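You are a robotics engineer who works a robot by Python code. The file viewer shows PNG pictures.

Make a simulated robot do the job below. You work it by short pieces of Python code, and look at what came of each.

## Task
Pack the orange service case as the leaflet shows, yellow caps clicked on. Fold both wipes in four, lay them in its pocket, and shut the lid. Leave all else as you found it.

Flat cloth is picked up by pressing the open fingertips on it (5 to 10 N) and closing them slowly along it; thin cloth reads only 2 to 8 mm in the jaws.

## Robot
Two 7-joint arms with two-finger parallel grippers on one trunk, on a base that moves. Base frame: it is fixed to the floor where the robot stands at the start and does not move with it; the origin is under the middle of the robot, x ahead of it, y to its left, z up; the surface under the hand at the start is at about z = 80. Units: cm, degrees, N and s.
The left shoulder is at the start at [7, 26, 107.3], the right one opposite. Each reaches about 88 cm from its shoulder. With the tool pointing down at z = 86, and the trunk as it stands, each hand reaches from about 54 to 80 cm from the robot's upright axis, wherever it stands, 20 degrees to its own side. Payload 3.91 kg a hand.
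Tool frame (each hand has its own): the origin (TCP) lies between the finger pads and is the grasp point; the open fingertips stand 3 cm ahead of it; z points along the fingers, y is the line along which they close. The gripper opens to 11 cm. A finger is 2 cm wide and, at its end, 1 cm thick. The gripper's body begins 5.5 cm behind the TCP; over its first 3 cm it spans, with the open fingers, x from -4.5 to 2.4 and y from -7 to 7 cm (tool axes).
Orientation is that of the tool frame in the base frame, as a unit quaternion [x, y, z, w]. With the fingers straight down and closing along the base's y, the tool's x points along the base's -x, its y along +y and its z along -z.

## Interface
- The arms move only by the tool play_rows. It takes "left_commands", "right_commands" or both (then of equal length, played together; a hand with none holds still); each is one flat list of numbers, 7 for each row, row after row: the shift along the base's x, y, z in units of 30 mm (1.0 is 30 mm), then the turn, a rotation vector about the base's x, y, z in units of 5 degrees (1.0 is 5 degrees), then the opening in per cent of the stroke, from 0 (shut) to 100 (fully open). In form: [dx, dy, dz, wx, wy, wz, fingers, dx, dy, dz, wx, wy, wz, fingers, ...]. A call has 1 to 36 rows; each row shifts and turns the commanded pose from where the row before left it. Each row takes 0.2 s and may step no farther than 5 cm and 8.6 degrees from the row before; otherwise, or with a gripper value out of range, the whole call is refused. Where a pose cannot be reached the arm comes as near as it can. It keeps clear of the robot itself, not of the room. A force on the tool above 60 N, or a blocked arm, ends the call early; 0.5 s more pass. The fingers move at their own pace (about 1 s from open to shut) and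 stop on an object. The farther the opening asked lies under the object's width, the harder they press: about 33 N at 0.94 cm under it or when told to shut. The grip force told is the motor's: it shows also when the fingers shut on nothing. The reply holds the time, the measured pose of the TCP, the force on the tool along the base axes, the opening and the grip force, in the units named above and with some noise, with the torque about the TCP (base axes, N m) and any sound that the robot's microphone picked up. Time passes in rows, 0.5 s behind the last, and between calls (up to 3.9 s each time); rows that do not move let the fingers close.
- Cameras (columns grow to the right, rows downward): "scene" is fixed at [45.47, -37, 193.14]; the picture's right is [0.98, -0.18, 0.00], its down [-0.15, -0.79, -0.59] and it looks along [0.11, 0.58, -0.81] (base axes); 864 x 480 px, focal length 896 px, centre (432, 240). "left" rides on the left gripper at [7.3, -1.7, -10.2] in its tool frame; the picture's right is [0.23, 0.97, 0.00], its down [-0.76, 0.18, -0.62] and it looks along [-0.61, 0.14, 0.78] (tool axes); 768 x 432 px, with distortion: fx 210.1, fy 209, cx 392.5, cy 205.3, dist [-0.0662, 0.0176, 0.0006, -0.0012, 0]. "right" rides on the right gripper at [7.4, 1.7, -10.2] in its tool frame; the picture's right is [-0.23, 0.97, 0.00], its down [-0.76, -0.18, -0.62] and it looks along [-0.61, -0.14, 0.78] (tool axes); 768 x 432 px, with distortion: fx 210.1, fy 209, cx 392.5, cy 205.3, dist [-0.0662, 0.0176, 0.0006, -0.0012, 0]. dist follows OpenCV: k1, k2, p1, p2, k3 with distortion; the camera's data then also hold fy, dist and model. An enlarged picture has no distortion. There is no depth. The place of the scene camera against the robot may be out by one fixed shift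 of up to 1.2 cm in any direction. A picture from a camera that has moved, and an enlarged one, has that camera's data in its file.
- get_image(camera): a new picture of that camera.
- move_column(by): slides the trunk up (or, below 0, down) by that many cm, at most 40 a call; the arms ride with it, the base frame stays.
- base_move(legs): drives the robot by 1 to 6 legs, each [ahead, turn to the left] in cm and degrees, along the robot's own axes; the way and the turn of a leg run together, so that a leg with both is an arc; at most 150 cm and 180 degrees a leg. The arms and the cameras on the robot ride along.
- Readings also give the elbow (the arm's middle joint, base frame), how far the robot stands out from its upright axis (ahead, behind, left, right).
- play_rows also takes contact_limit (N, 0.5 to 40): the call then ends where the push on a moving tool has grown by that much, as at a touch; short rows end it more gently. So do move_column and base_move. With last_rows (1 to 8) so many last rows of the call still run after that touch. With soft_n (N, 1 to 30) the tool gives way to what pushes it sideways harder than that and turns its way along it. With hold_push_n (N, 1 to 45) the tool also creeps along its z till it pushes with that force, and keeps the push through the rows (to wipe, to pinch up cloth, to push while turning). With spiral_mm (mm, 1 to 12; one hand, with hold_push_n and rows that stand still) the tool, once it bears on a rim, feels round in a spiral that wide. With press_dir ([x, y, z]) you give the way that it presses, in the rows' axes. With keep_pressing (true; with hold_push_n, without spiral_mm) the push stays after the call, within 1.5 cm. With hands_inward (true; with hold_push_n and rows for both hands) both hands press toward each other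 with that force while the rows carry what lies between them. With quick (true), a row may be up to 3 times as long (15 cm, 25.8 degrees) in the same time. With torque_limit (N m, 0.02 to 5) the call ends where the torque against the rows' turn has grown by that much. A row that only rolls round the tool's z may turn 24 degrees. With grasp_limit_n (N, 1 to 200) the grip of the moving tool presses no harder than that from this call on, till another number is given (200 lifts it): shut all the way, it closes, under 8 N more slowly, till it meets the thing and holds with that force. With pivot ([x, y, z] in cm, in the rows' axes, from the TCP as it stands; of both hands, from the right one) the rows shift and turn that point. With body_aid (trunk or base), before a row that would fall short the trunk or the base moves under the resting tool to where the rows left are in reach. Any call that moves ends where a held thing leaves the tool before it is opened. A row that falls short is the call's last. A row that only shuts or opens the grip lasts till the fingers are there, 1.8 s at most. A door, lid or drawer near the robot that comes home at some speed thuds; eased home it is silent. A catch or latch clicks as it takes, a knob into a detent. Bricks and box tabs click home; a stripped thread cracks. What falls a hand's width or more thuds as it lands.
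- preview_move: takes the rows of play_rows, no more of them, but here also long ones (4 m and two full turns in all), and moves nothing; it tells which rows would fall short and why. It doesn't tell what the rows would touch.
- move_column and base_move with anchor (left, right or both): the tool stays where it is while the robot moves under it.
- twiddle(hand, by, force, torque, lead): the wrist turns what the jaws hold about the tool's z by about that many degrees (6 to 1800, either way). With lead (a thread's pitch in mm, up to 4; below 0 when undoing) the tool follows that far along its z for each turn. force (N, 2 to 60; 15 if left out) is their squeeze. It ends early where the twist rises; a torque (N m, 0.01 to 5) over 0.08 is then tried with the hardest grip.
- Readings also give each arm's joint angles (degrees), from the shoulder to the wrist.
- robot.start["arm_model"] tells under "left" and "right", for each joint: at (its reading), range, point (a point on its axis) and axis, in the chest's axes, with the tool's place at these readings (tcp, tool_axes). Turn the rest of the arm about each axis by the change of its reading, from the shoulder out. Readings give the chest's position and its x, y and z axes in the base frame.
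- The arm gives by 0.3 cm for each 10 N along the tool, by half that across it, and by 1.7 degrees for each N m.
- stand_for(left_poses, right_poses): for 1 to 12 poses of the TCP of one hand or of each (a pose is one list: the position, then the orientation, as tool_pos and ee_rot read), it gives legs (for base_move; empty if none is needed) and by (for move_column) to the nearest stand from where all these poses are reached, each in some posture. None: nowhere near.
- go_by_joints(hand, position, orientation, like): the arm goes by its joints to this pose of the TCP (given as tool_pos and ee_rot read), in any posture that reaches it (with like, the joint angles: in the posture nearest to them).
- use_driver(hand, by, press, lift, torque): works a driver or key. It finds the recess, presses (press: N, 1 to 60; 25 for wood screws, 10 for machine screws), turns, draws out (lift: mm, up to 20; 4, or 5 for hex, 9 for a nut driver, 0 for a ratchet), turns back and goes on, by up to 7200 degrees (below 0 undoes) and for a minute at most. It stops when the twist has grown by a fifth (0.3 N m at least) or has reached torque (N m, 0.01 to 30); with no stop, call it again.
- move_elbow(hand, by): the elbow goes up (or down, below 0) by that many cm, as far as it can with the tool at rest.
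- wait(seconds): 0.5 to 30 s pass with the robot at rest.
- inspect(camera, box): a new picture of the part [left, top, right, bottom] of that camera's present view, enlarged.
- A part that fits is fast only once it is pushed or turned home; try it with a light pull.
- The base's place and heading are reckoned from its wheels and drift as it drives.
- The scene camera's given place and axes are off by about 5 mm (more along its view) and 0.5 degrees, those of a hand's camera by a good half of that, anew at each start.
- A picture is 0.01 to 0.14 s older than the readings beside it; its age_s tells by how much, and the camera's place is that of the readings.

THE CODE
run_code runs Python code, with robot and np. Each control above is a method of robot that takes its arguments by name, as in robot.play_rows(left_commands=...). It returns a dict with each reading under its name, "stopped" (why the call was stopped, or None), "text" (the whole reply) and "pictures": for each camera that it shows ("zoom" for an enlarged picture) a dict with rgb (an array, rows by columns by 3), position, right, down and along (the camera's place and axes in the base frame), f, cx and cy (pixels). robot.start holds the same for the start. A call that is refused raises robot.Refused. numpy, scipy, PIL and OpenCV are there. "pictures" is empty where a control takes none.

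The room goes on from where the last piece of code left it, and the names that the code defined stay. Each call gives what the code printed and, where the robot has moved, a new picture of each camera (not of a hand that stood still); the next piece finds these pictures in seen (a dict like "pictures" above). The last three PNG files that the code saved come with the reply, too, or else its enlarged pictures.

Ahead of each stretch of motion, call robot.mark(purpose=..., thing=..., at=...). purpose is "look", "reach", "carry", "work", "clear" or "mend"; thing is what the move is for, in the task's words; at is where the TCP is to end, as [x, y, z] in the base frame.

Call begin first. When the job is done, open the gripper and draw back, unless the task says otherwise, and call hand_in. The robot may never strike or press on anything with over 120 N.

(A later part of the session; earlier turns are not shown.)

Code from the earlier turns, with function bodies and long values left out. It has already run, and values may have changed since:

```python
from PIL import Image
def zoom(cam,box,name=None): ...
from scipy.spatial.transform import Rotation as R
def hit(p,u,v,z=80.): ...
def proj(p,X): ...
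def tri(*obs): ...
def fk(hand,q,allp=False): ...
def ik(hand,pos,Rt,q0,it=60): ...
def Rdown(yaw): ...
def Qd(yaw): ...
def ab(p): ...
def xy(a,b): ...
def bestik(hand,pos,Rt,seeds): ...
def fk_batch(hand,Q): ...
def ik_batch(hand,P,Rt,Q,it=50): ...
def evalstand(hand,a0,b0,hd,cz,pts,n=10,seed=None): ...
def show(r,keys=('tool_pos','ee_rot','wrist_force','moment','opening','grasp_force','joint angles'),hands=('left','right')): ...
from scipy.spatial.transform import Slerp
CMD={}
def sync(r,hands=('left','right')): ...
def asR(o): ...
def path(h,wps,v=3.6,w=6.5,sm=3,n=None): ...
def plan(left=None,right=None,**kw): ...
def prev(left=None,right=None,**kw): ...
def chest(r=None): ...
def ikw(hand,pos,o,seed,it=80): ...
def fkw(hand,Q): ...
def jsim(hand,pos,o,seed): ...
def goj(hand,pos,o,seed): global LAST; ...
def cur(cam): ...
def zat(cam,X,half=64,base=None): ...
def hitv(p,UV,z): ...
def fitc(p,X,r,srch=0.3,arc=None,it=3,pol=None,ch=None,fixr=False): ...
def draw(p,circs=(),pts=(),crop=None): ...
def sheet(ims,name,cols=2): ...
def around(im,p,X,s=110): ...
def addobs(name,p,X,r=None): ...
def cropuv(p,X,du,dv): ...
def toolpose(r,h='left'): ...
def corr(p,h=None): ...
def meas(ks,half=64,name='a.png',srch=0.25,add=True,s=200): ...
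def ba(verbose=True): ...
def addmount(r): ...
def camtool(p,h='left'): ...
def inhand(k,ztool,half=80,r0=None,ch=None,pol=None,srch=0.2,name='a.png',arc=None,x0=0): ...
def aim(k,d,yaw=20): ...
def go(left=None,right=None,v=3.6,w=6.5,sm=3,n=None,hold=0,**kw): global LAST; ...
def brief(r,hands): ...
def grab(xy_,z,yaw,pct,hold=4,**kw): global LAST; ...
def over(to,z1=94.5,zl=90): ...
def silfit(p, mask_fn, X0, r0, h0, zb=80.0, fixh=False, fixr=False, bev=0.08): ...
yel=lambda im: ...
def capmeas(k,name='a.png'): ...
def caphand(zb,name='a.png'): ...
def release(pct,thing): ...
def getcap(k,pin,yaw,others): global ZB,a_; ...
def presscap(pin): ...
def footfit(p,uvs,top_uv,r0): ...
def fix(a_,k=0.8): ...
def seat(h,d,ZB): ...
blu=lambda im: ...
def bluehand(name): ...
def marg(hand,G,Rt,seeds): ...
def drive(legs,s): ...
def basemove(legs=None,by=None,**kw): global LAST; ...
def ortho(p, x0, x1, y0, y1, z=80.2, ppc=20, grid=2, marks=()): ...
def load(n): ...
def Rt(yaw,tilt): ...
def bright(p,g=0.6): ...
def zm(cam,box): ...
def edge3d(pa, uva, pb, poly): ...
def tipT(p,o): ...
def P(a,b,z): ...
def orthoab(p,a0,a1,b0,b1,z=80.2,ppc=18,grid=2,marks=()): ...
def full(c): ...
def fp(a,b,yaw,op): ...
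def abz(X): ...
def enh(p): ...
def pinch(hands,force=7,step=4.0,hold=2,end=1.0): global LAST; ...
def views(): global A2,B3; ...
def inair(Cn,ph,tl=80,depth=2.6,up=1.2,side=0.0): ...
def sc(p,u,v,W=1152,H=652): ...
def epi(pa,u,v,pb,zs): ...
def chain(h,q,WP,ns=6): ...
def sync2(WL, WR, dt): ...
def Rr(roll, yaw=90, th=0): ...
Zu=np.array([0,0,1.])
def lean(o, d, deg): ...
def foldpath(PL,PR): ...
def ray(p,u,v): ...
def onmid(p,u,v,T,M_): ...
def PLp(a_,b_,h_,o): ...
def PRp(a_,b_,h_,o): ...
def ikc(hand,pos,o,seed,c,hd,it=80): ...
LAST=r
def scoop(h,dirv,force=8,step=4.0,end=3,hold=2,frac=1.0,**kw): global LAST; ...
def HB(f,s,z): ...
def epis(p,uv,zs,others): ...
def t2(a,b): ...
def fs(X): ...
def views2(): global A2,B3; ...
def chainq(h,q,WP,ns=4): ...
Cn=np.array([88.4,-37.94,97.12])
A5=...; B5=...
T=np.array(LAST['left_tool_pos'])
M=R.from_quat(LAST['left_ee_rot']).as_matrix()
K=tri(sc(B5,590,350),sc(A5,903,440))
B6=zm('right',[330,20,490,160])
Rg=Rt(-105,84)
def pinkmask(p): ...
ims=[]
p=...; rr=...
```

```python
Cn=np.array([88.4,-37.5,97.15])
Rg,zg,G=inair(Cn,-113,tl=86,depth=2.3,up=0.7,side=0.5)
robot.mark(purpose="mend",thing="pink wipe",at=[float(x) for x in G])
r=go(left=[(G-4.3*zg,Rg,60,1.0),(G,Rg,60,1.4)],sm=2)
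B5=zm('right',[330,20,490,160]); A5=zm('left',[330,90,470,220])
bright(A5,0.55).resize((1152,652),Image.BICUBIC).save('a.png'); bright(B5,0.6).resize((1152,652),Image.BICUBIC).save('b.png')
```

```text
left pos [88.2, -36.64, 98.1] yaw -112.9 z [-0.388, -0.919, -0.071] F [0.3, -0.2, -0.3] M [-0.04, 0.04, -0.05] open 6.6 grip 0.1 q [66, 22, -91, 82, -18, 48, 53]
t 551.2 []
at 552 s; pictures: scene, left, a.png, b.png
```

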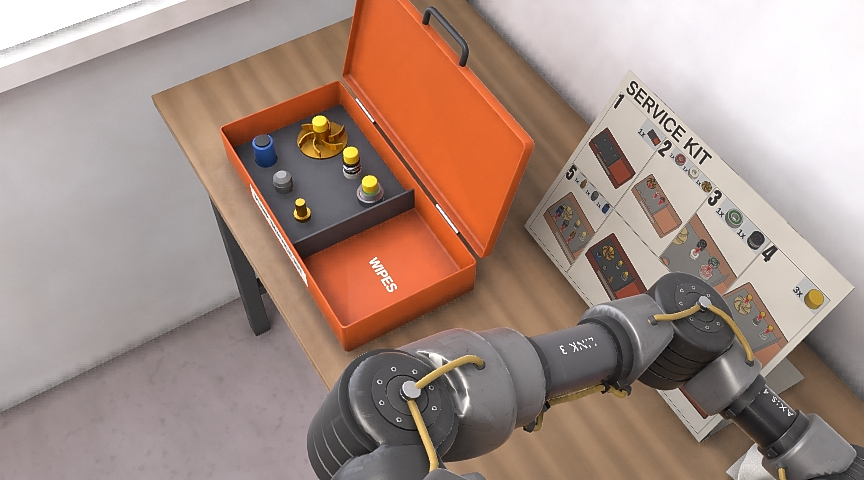

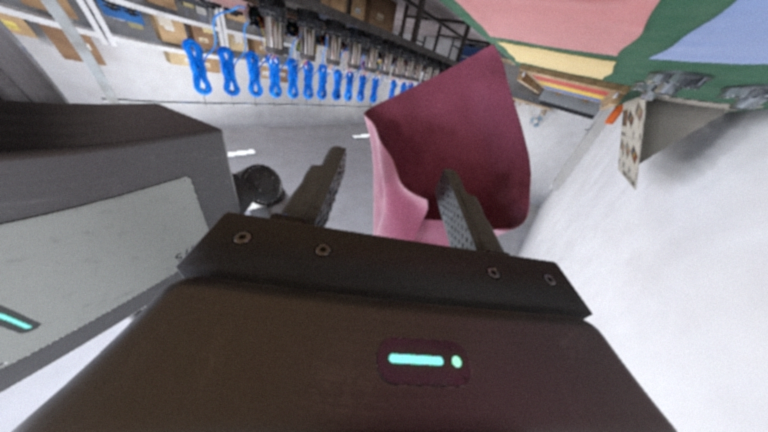

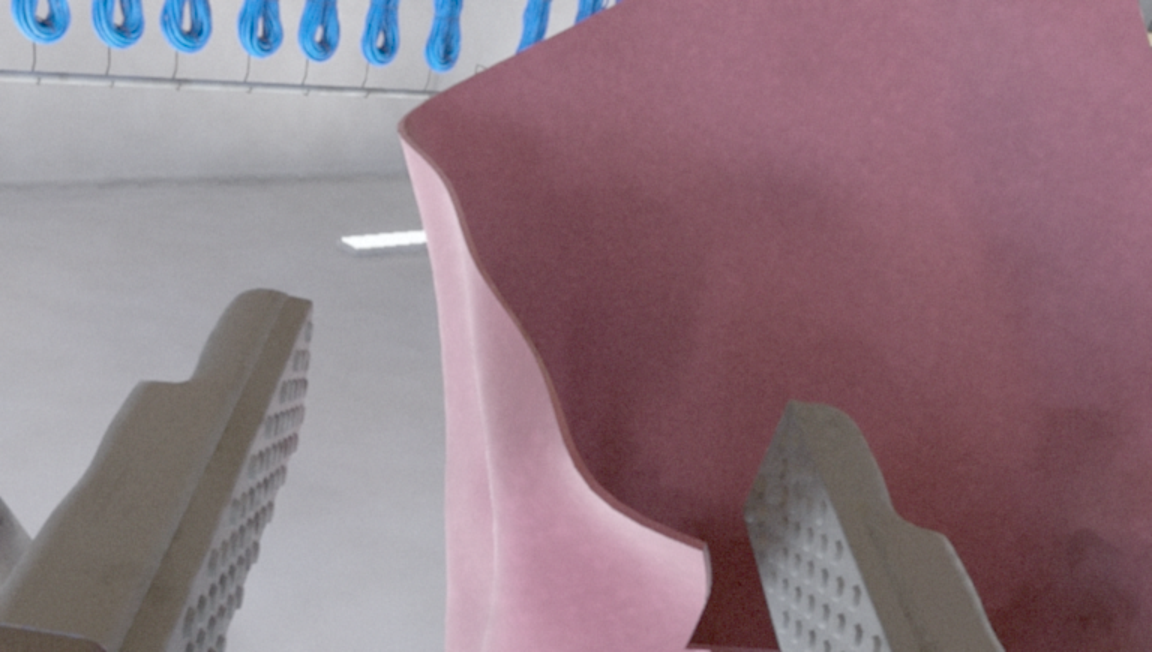

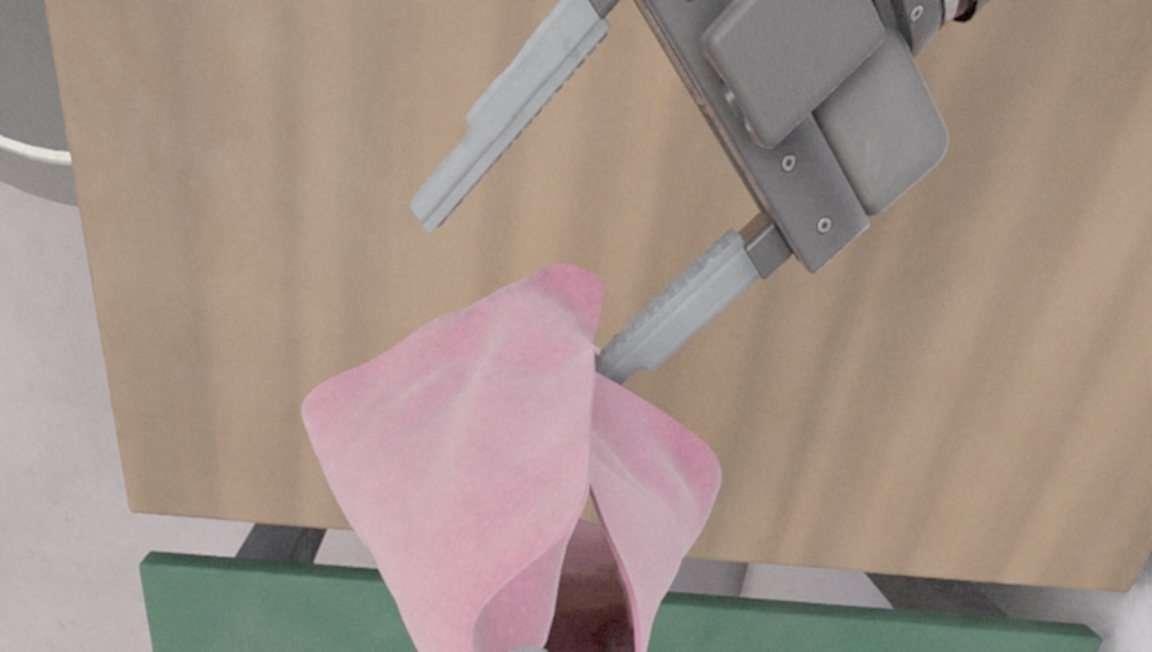

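```python
r=go(left=[(None,None,0)],sm=1,n=1,hold=1,grasp_limit_n=20)
B5=zm('right',[330,20,490,160]); A5=zm('left',[330,90,470,220])
bright(A5,0.55).resize((1152,652),Image.BICUBIC).save('a.png'); bright(B5,0.6).resize((1152,652),Image.BICUBIC).save('b.png')
```

```text
left pos [88.24, -36.62, 98.14] yaw -113.3 z [-0.395, -0.916, -0.069] F [-0.1, -0.4, -0.4] M [-0.06, 0.04, -0.02] open 0.2 grip 19.4 q [66, 22, -91, 82, -18, 48, 53]
t 554.9 []
at 555 s; pictures: scene, left, a.png, b.png
```

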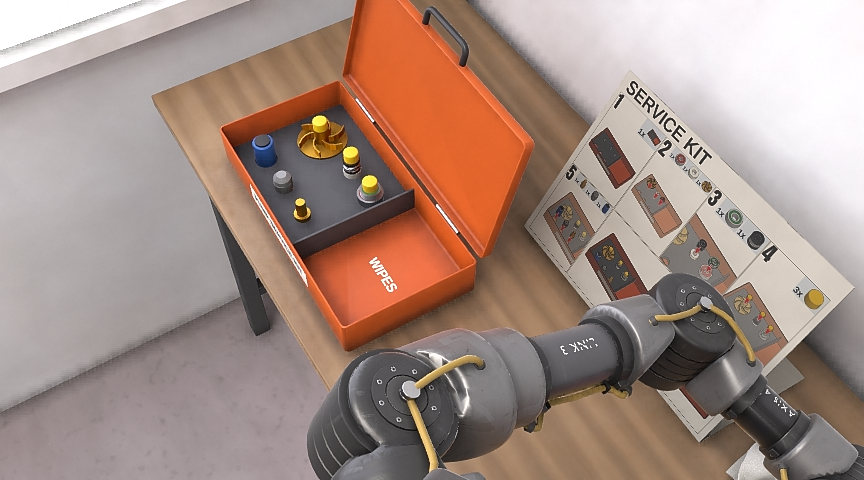

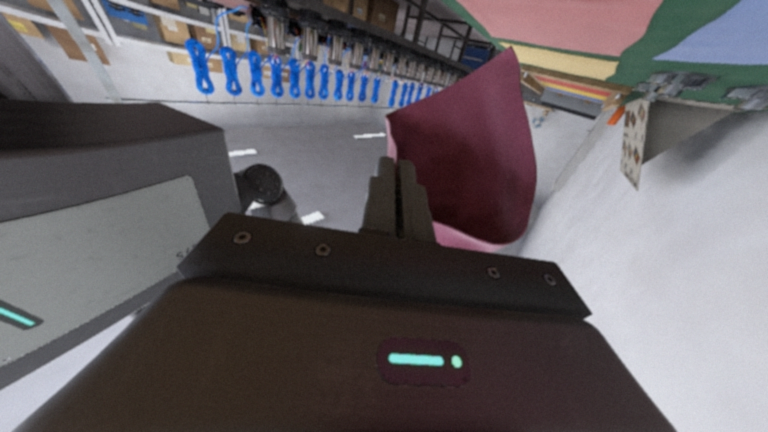

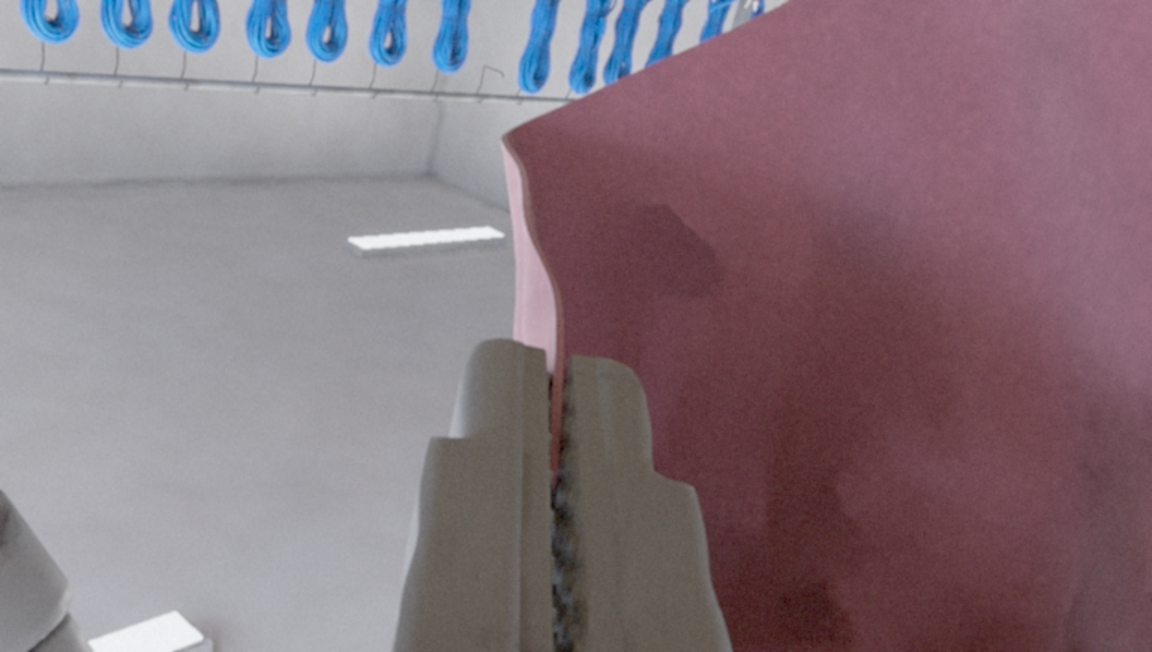

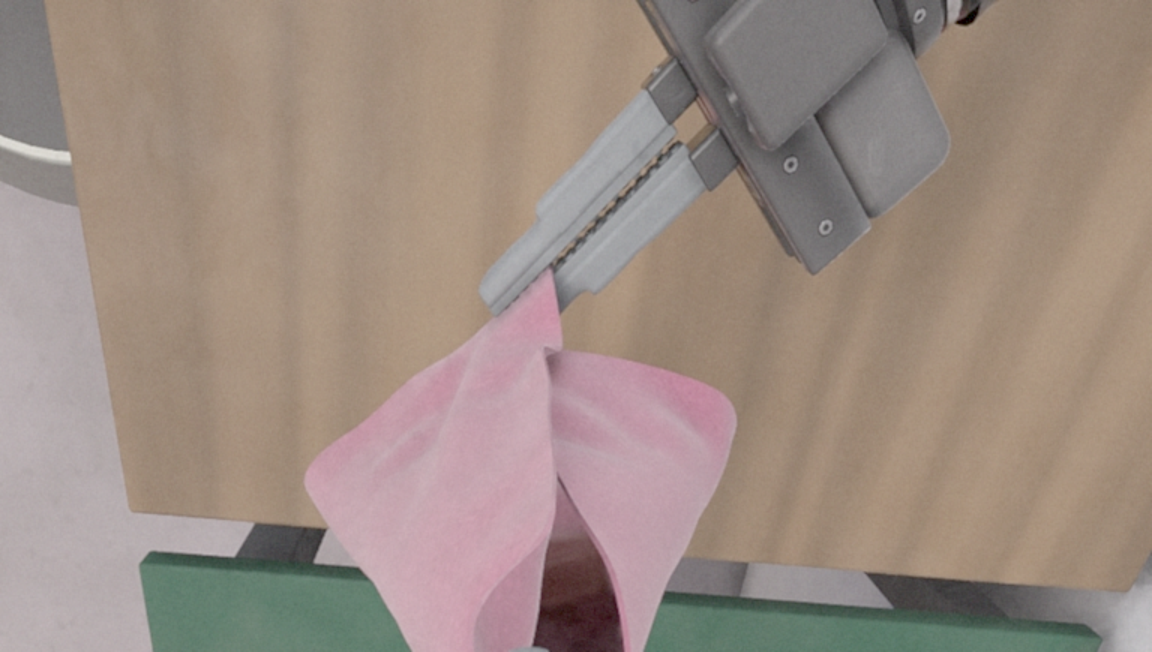

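```python
def tips(h): return CMD[h][0]+3*CMD[h][1].as_matrix()[:,2]
def spread(tl1,tr1,oL1,oR1,N=6,zlow=None):
    tl0,tr0=tips('left'),tips('right'); d0=tl0-tr0; d1=np.array(tl1)-np.array(tr1)
    L0,L1=np.linalg.norm(d0),np.linalg.norm(d1)
    ang=np.arccos(d0@d1/L0/L1)
    sL=Slerp([0,1],R.concatenate([CMD['left'][1],asR(oL1)])); sR=Slerp([0,1],R.concatenate([CMD['right'][1],asR(oR1)]))
    m0=(tl0+tr0)/2; m1=(np.array(tl1)+np.array(tr1))/2; WL=[];WR=[]
    for s in np.linspace(0,1,N+1)[1:]:
        e=(np.sin((1-s)*ang)*d0/L0+np.sin(s*ang)*d1/L1)/np.sin(ang); d=e*(L0+(L1-L0)*min(1,2.5*s))
        m=m0+(m1-m0)*s+Zu*(zlow or 0)*np.sin(np.pi*s)
        WL.append((tipT(m+d/2,sL(s)),sL(s))); WR.append((tipT(m-d/2,sR(s)),sR(s)))
    return WL,WR
oRt=Rt(270,-62); print(oRt.as_matrix())
WL,WR=spread([97,-21.5,109],[97,-43.2,110.3],-90,oRt,zlow=3)
for a_,b_ in zip(WL,WR): print(np.round(a_[0],1),np.round(b_[0],1))
WL2,WR2=sync2(WL,WR,2.6)
r=prev(left=WL2,right=WR2,w=8.3)
if 'every row' in r['text']:
    robot.mark(purpose="work",thing="pink wipe",at=[float(x) for x in WL[-1][0]])
    r=go(left=WL2,right=WR2,w=8.3)
    A2=zm('left',[300,40,500,240]); B3=zm('right',[260,100,520,260])
    bright(A2,0.7).resize((1152,652),Image.BICUBIC).save('a.png'); bright(B3,0.6).resize((1152,652),Image.BICUBIC).save('b.png')
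```

```text
[[ 0.    1.    0.  ]
 [ 0.47 -0.    0.88]
 [ 0.88  0.   -0.47]]
[ 89.7 -32.8 101.2] [ 89.7 -43.7 124.6]
[ 91.1 -29.5 104.5] [ 91.3 -45.  124.1]
[ 92.5 -26.7 107.2] [ 92.8 -45.9 122.6]
[ 94.  -24.3 109.3] [ 94.3 -46.5 119.9]
[ 95.5 -22.6 110.9] [ 95.7 -46.5 116.1]
[ 97.  -21.5 112. ] [ 97.  -45.8 111.7]
{'left': 18, 'right': 18} every row is in reach
left pos [96.99, -21.46, 112.07] yaw -90.2 z [0.0, 0.0, -1.0] F [0.2, -0.4, 0.2] M [0.04, 0.05, -0.02] open 0.2 grip 19.4 q [121, 8, -118, 84, -71, 33, 74]
right pos [96.94, -45.83, 111.53] yaw -90.2 z [0.003, 0.885, -0.465] F [-1.6, 0.3, 0.5] M [-0.09, -0.1, -0.13] open 0.17 grip 32.9 q [101, 46, -110, 98, -18, 37, -104]
t 559.1 []
at 560 s; pictures: scene, right, left, a.png, b.png
```

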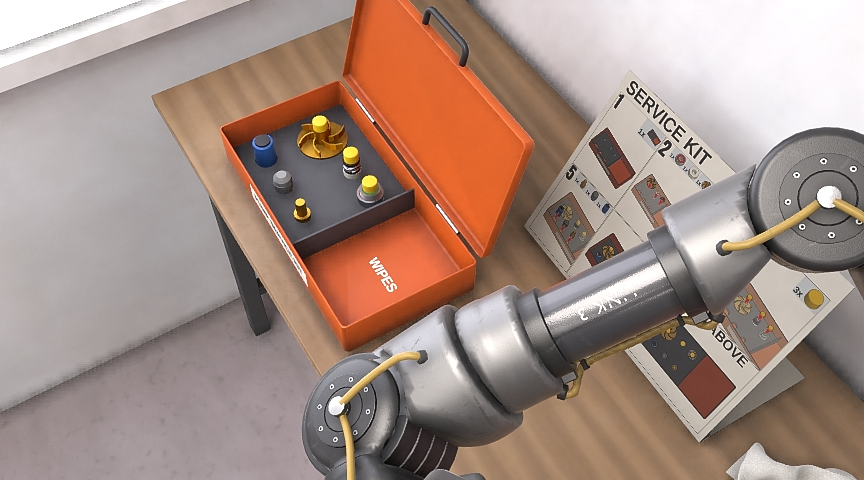

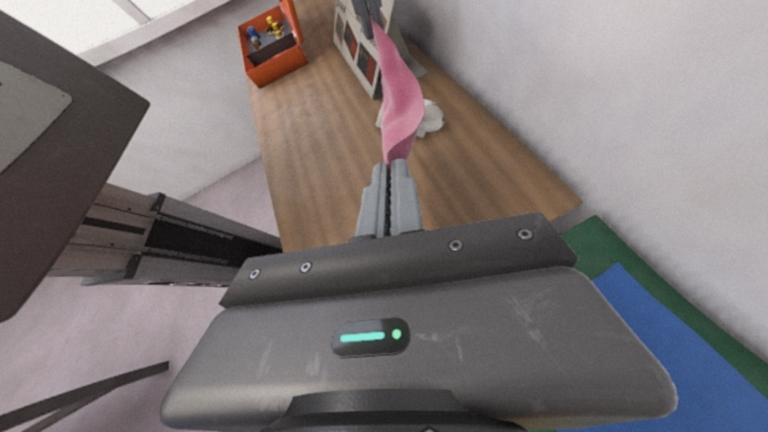

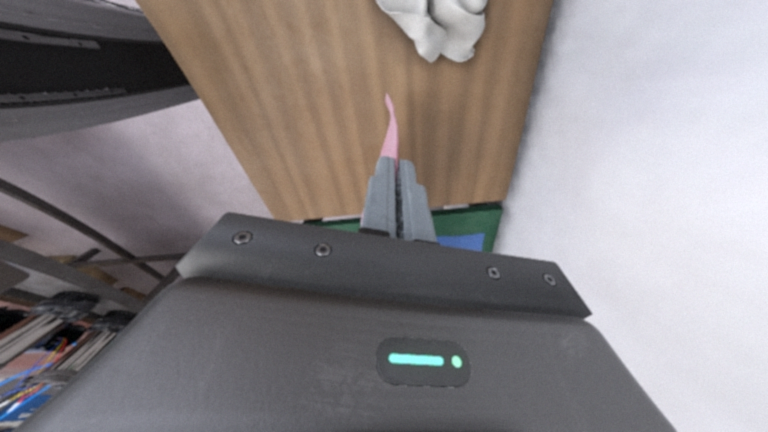

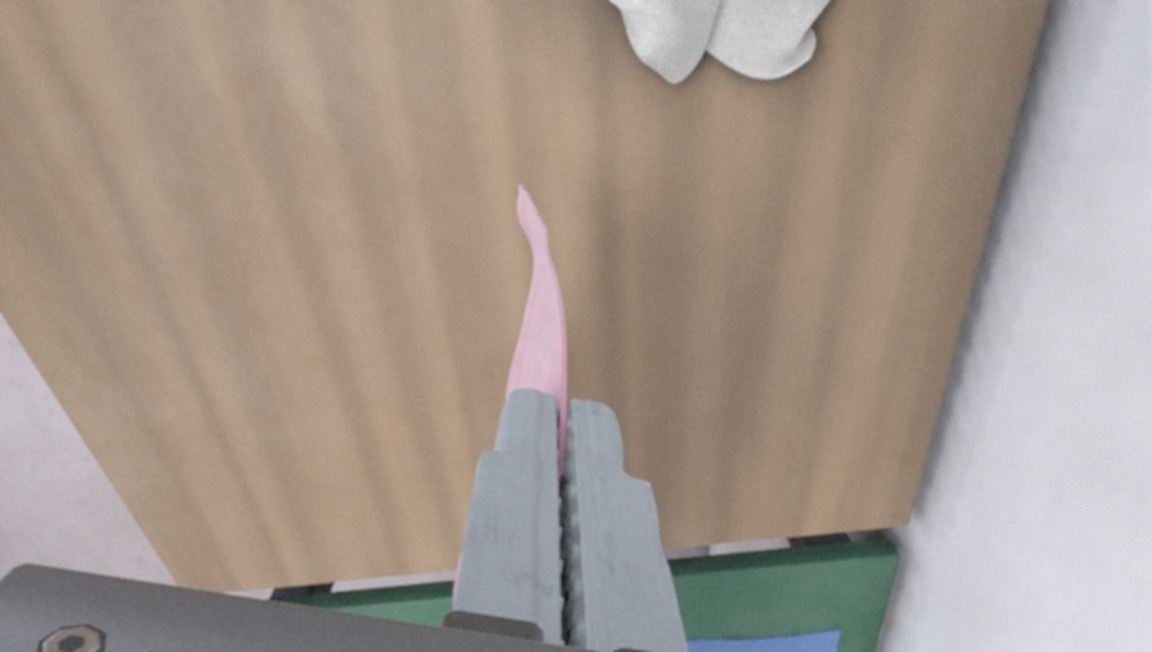

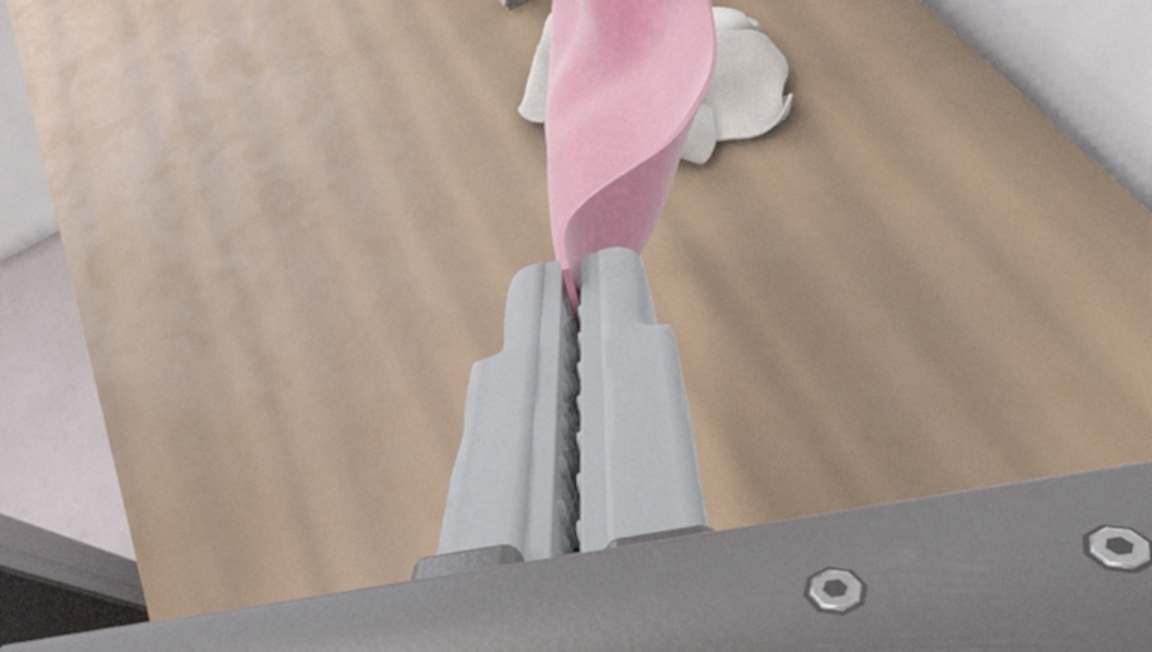

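```python
u=np.array([1.,0,0]); n=np.array([0,1.,0])
prof=[(97.5,102.5,0),(94.0,99.0,0),(87.0,93.5,6),(80.0,89.0,10),(75.0,87.0,10)]
WL=[];WR=[]
for x,z,le in prof:
    oL=lean(-90,-u,le); oR=lean(oRt,-u,le*0.5)
    WL.append((tipT([x,-21.2,z],oL),oL)); WR.append((tipT([x,-43.4,z+1.2],oR),oR))
WL2,WR2=sync2(WL,WR,[3,2.5,4,4,3])
r=prev(left=WL2,right=WR2,w=8.4)
if 'every row' in r['text']:
    robot.mark(purpose="work",thing="pink wipe",at=[float(x) for x in WL[-1][0]])
    r=go(left=WL2,right=WR2,w=8.4)
    A2=zm('left',[360,110,580,250]); B3=zm('right',[360,0,660,260])
    bright(A2,0.7).resize((1152,652),Image.BICUBIC).save('a.png'); bright(B3,0.6).resize((1152,652),Image.BICUBIC).save('b.png')
```

```text
{'left': 19, 'right': 19} every row is in reach
left pos [74.45, -21.16, 90.05] yaw -89.9 z [0.172, -0.003, -0.985] F [0.2, -0.6, 0.3] M [0.07, 0.07, 0.01] open 0.2 grip 19.6 q [98, 2, -123, 136, -67, -24, 130]
right pos [74.79, -46.02, 89.41] yaw -90.1 z [0.04, 0.881, -0.471] F [-1.5, 0.3, 0.6] M [-0.11, -0.07, -0.12] open 0.17 grip 32.4 q [72, 57, -123, 125, -1, 4, -138]
t 564.7 []
at 565 s; pictures: scene, right, left, a.png, b.png
```

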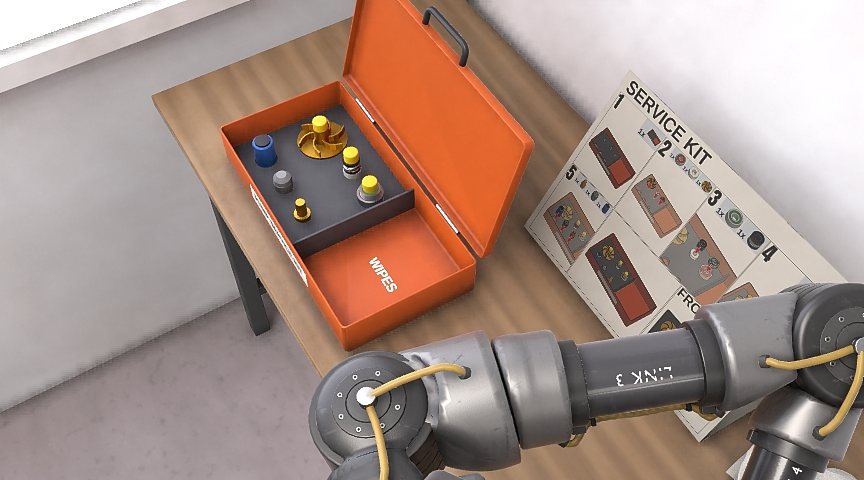

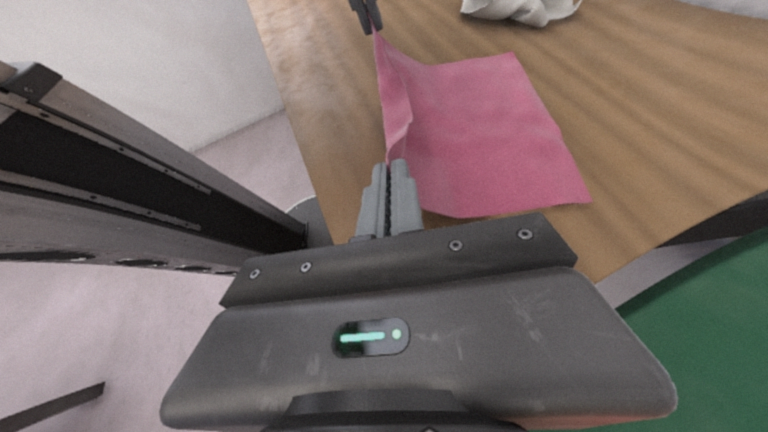

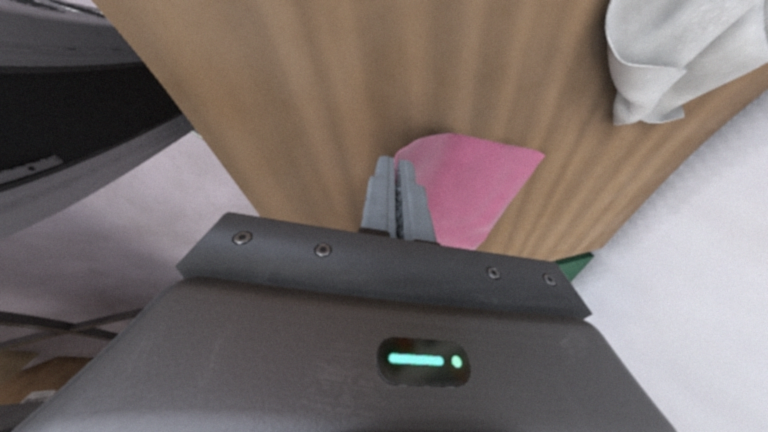

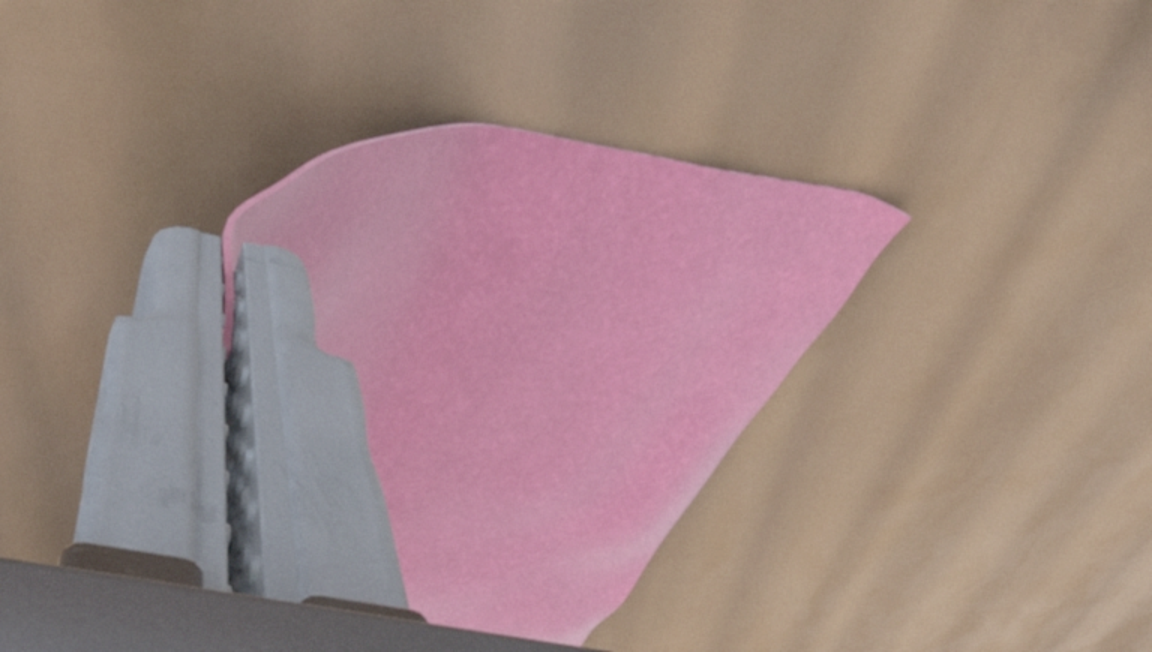

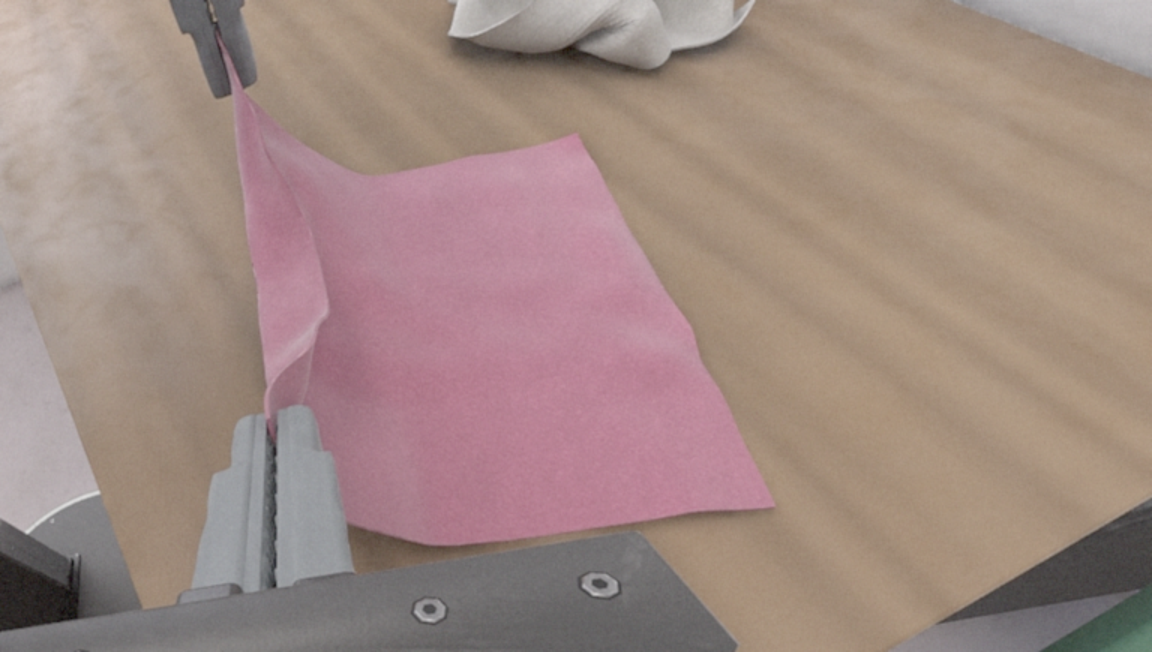

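```python
print('CL',tri(sc(A2,910,217),sc(B3,577,134)),hit(*sc(A2,910,217),80.2))
print('CR',hit(*sc(B3,774,507),80.2),hit(*sc(B3,774,507),80.6))
for uv in ((690,325),(440,545),(620,527),(380,175)): print(uv,hit(*sc(B3,*uv),80.2))
for uv in ((480,124),(680,162),(860,192),(760,410)): print(uv,hit(*sc(A2,*uv),80.2))
TL=np.array(LAST['left_tool_pos']); ML=R.from_quat(LAST['left_ee_rot']).as_matrix()
TR=np.array(LAST['right_tool_pos']); MR=R.from_quat(LAST['right_ee_rot']).as_matrix()
print('left tab',onmid(A2,227,350,TL,ML),onmid(A2,228,250,TL,ML))
B4=zm('right',[360,140,420,200]); bright(B4,0.6).resize((1152,652),Image.BICUBIC).save('b.png')
```

```text
CL (array([ 95.12, -20.21,  80.47]), [0.11441278242396978, 0.11441278242396484]) [ 95.65 -20.31  80.2 ]
CR [ 94.45 -45.51  80.2 ] [ 94.08 -45.63  80.6 ]
(690, 325) [ 95.27 -35.69  80.2 ]
(440, 545) [ 80.81 -45.11  80.2 ]
(620, 527) [ 88.28 -45.44  80.2 ]
(380, 175) [ 82.92 -20.25  80.2 ]
(480, 124) [ 82.28 -19.9   80.2 ]
(680, 162) [ 87.86 -19.95  80.2 ]
(860, 192) [ 93.54 -19.9   80.2 ]
(760, 410) [ 95.42 -26.97  80.2 ]
left tab [ 0.92 -0.   -0.11] [1.13 0.   2.28]
at 565 s; pictures: b.png
```

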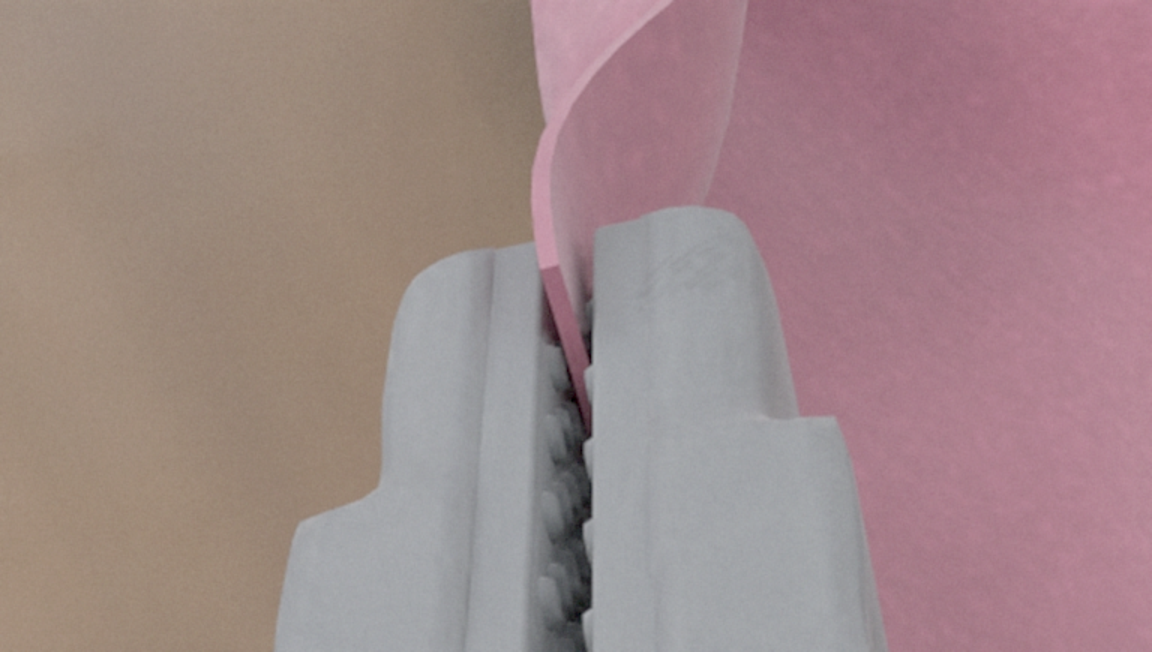

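```python
print(onmid(B4,550,268,TR,MR))
th=-1.8; u=np.array([np.cos(np.radians(th)),np.sin(np.radians(th)),0]); n=np.array([-u[1],u[0],0])
CL=np.array([95.35,-20.2,80]); CR=np.array([94.45,-45.5,80])
oRt=Rt(270+th,-60)
PL=[(-15,-1.2,8.4,-4),(-10,-1.2,7.6,4),(-6,-1.2,4.9,12),(-3.5,-1.2,1.6,18)]
PR=[(-14.3,1.9,9.6,-2),(-9,1.9,8.7,0),(-4.8,1.9,5.7,3),(-2.3,1.9,2.3,5)]
WL=[];WR=[]
for (a_,b_,h_,le),(c_,d_,k_,ro) in zip(PL,PR):
    oL=lean(-90+th,u,le); oR=lean(oRt,u,ro)
    WL.append((PLp(a_,b_,h_,oL),oL)); WR.append((PRp(c_,d_,k_,oR),oR))
WL2,WR2=sync2(WL,WR,3.2)
r=prev(left=WL2,right=WR2,w=8.4)
if 'every row' in r['text']:
    robot.mark(purpose="work",thing="pink wipe",at=[float(x) for x in WL[-1][0]])
    r=go(left=WL2,right=WR2,w=8.4)
    A2=zm('left',[280,90,500,250]); B3=zm('right',[230,0,530,240])
    bright(A2,0.7).resize((1152,652),Image.BICUBIC).save('a.png'); bright(B3,0.6).resize((1152,652),Image.BICUBIC).save('b.png')
```

```text
[ 1.61 -0.    1.22]
{'left': 15, 'right': 15} every row is in reach
left pos [92.76, -21.3, 84.57] yaw -92.0 z [-0.306, 0.015, -0.952] F [-0.2, -0.7, 0.2] M [0.07, -0.04, -0.02] open 0.2 grip 19.6 q [91, 2, -128, 68, -61, 30, 67]
right pos [92.15, -46.14, 83.6] yaw -91.8 z [-0.018, 0.866, -0.499] F [-1.9, 0.2, 0.4] M [-0.05, -0.13, -0.15] open 0.17 grip 32.9 q [72, 39, -117, 85, -6, 31, -121]
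t 568.2 []
at 568 s; pictures: scene, right, left, a.png, b.png
```

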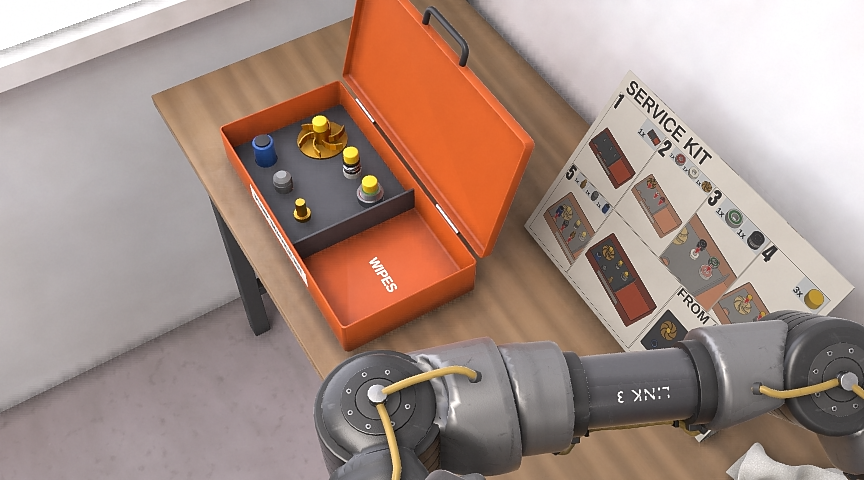

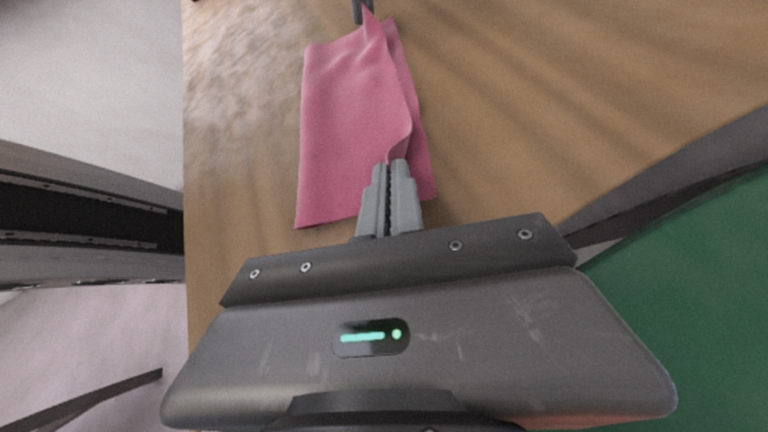

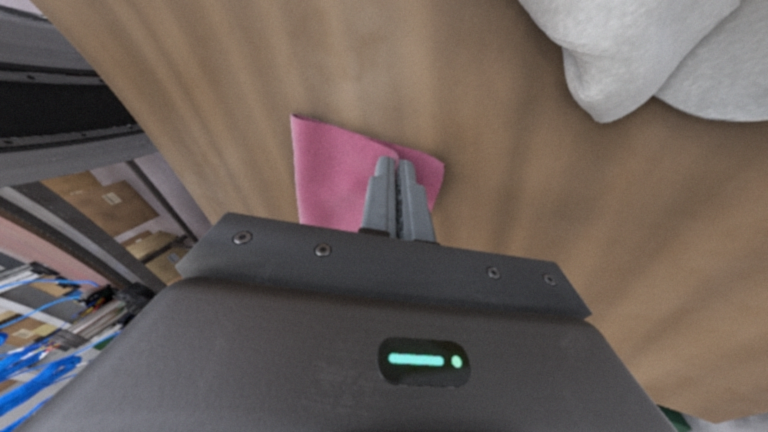

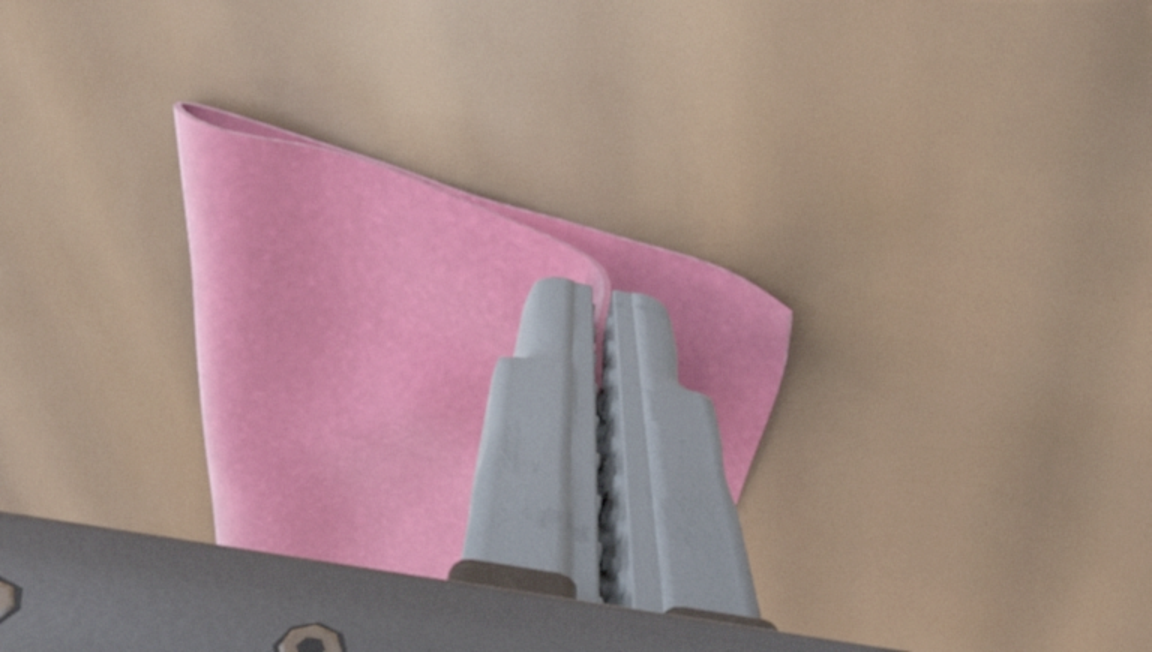

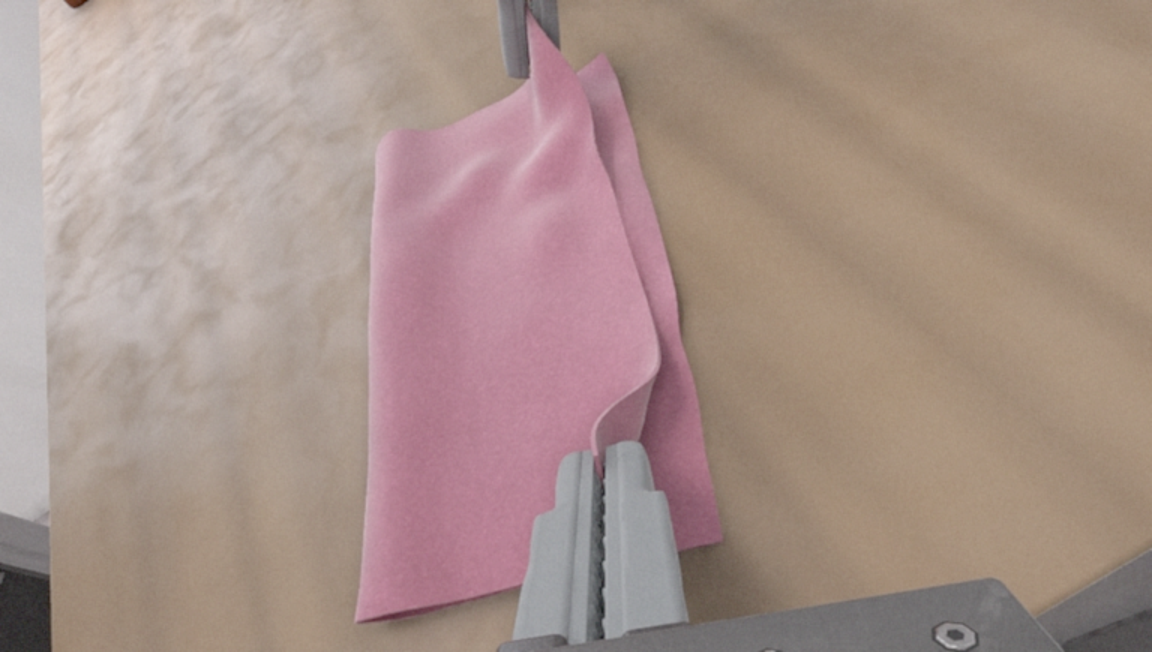

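```python
def un(X): return np.round([(X-CL)@u,(X-CL)@n],2).tolist()
for nm,p,uv,z in (('CL',A2,(792,312),80.4),('foldL',A2,(177,105),80.5),('CR',B3,(722,542),80.2),('foldR',B3,(356,622),80.4),('fold mid',B3,(369,330),80.6),('top edge',B3,(620,235),80.8),('low edge',B3,(660,235),80.2),('bulge',B3,(659,365),81.8)):
    print(nm,un(hit(*sc(p,*uv),z)))
```

```text
CL [-0.17, -0.04]
foldL [-12.65, -0.07]
CR [0.18, -25.37]
foldR [-12.39, -25.48]
fold mid [-12.45, -12.48]
top edge [-1.12, -12.43]
low edge [0.34, -12.38]
bulge [-0.55, -19.78]
at 568 s; pictures: none, as the robot has not moved
```

```python
oL=CMD['left'][1]; oR=CMD['right'][1]; oL2=lean(-90+th,u,8)
WL=[(PLp(-3.1,-1.1,1.6,oL),oL,14),(PLp(-2.1,-1.0,1.5,oL),oL,22),(PLp(1.6,-1.0,1.4,oL2),oL2,22)]
WR=[(PRp(-1.9,1.8,2.2,oR),oR,12),(PRp(-1.1,1.6,2.2,oR),oR,18),(PRp(1.4,1.0,2.2,oR),oR,18)]
WL2,WR2=sync2(WL,WR,[2,2,4])
robot.mark(purpose="clear",thing="pink wipe",at=[float(x) for x in WL[-1][0]])
r=go(left=WL2,right=WR2,sm=2)
Mid=CL-6.3*u-12.65*n
oV=Rt(268,-50)
WL=[(PLp(1.0,-1.0,5,-100),-100,32),(tipT(Mid+6*Zu,-180+th),-180+th,56)]
WR=[(PRp(1.0,-2,6,oR),oR,20),(PRp(-5,-7,10,oV),oV,20)]
WL2,WR2=sync2(WL,WR,[2.1,10.3])
r=prev(left=WL2,right=WR2,w=8.3)
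if 'every row' in r['text']:
    robot.mark(purpose="reach",thing="pink wipe",at=[float(x) for x in Mid+3.3*Zu])
    r=go(left=WL2,right=WR2,w=8.3)
    Lf=zm('left',[180,0,600,240]); Rf=zm('right',[260,0,520,230])
    fpm=[Mid+su*u+sn*n for su in (-1,1) for sn in (-4.1,-3.1,3.1,4.1)]
    sheet([ortho(p,76,100,-50,-16,z=80.4,ppc=20,marks=fpm) for p in (Lf,Rf)],'c.png',2)
    bright(Lf,0.7).resize((1152,652),Image.BICUBIC).save('a.png')
```

```text
left pos [97.36, -21.22, 84.43] yaw -91.8 z [-0.138, 0.008, -0.99] F [0.0, -0.7, 0.3] M [0.09, 0.01, -0.01] open 2.51 grip 0.1 q [91, 2, -128, 66, -58, 23, 66]
right pos [95.8, -47.08, 83.55] yaw -91.8 z [-0.018, 0.866, -0.499] F [-1.8, 0.4, 0.5] M [-0.09, -0.1, -0.18] open 1.85 grip 0.0 q [73, 36, -116, 76, -6, 38, -120]
t 570.4 []
{'left': 15, 'right': 15} every row is in reach
left pos [88.62, -32.63, 88.98] yaw 178.1 z [0.004, 0.002, -1.0] F [0.0, -0.6, 0.0] M [0.07, 0.02, 0.0] open 6.11 grip 0.0 q [100, -8, -126, 90, -52, 10, 6]
right pos [89.04, -54.61, 91.74] yaw -92.4 z [0.03, 0.767, -0.641] F [-1.5, 0.2, 0.2] M [-0.03, -0.11, -0.13] open 2.15 grip 0.0 q [91, 54, -125, 104, -17, 24, -123]
t 574.0 []
at 574 s; pictures: scene, right, left, c.png, a.png
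```

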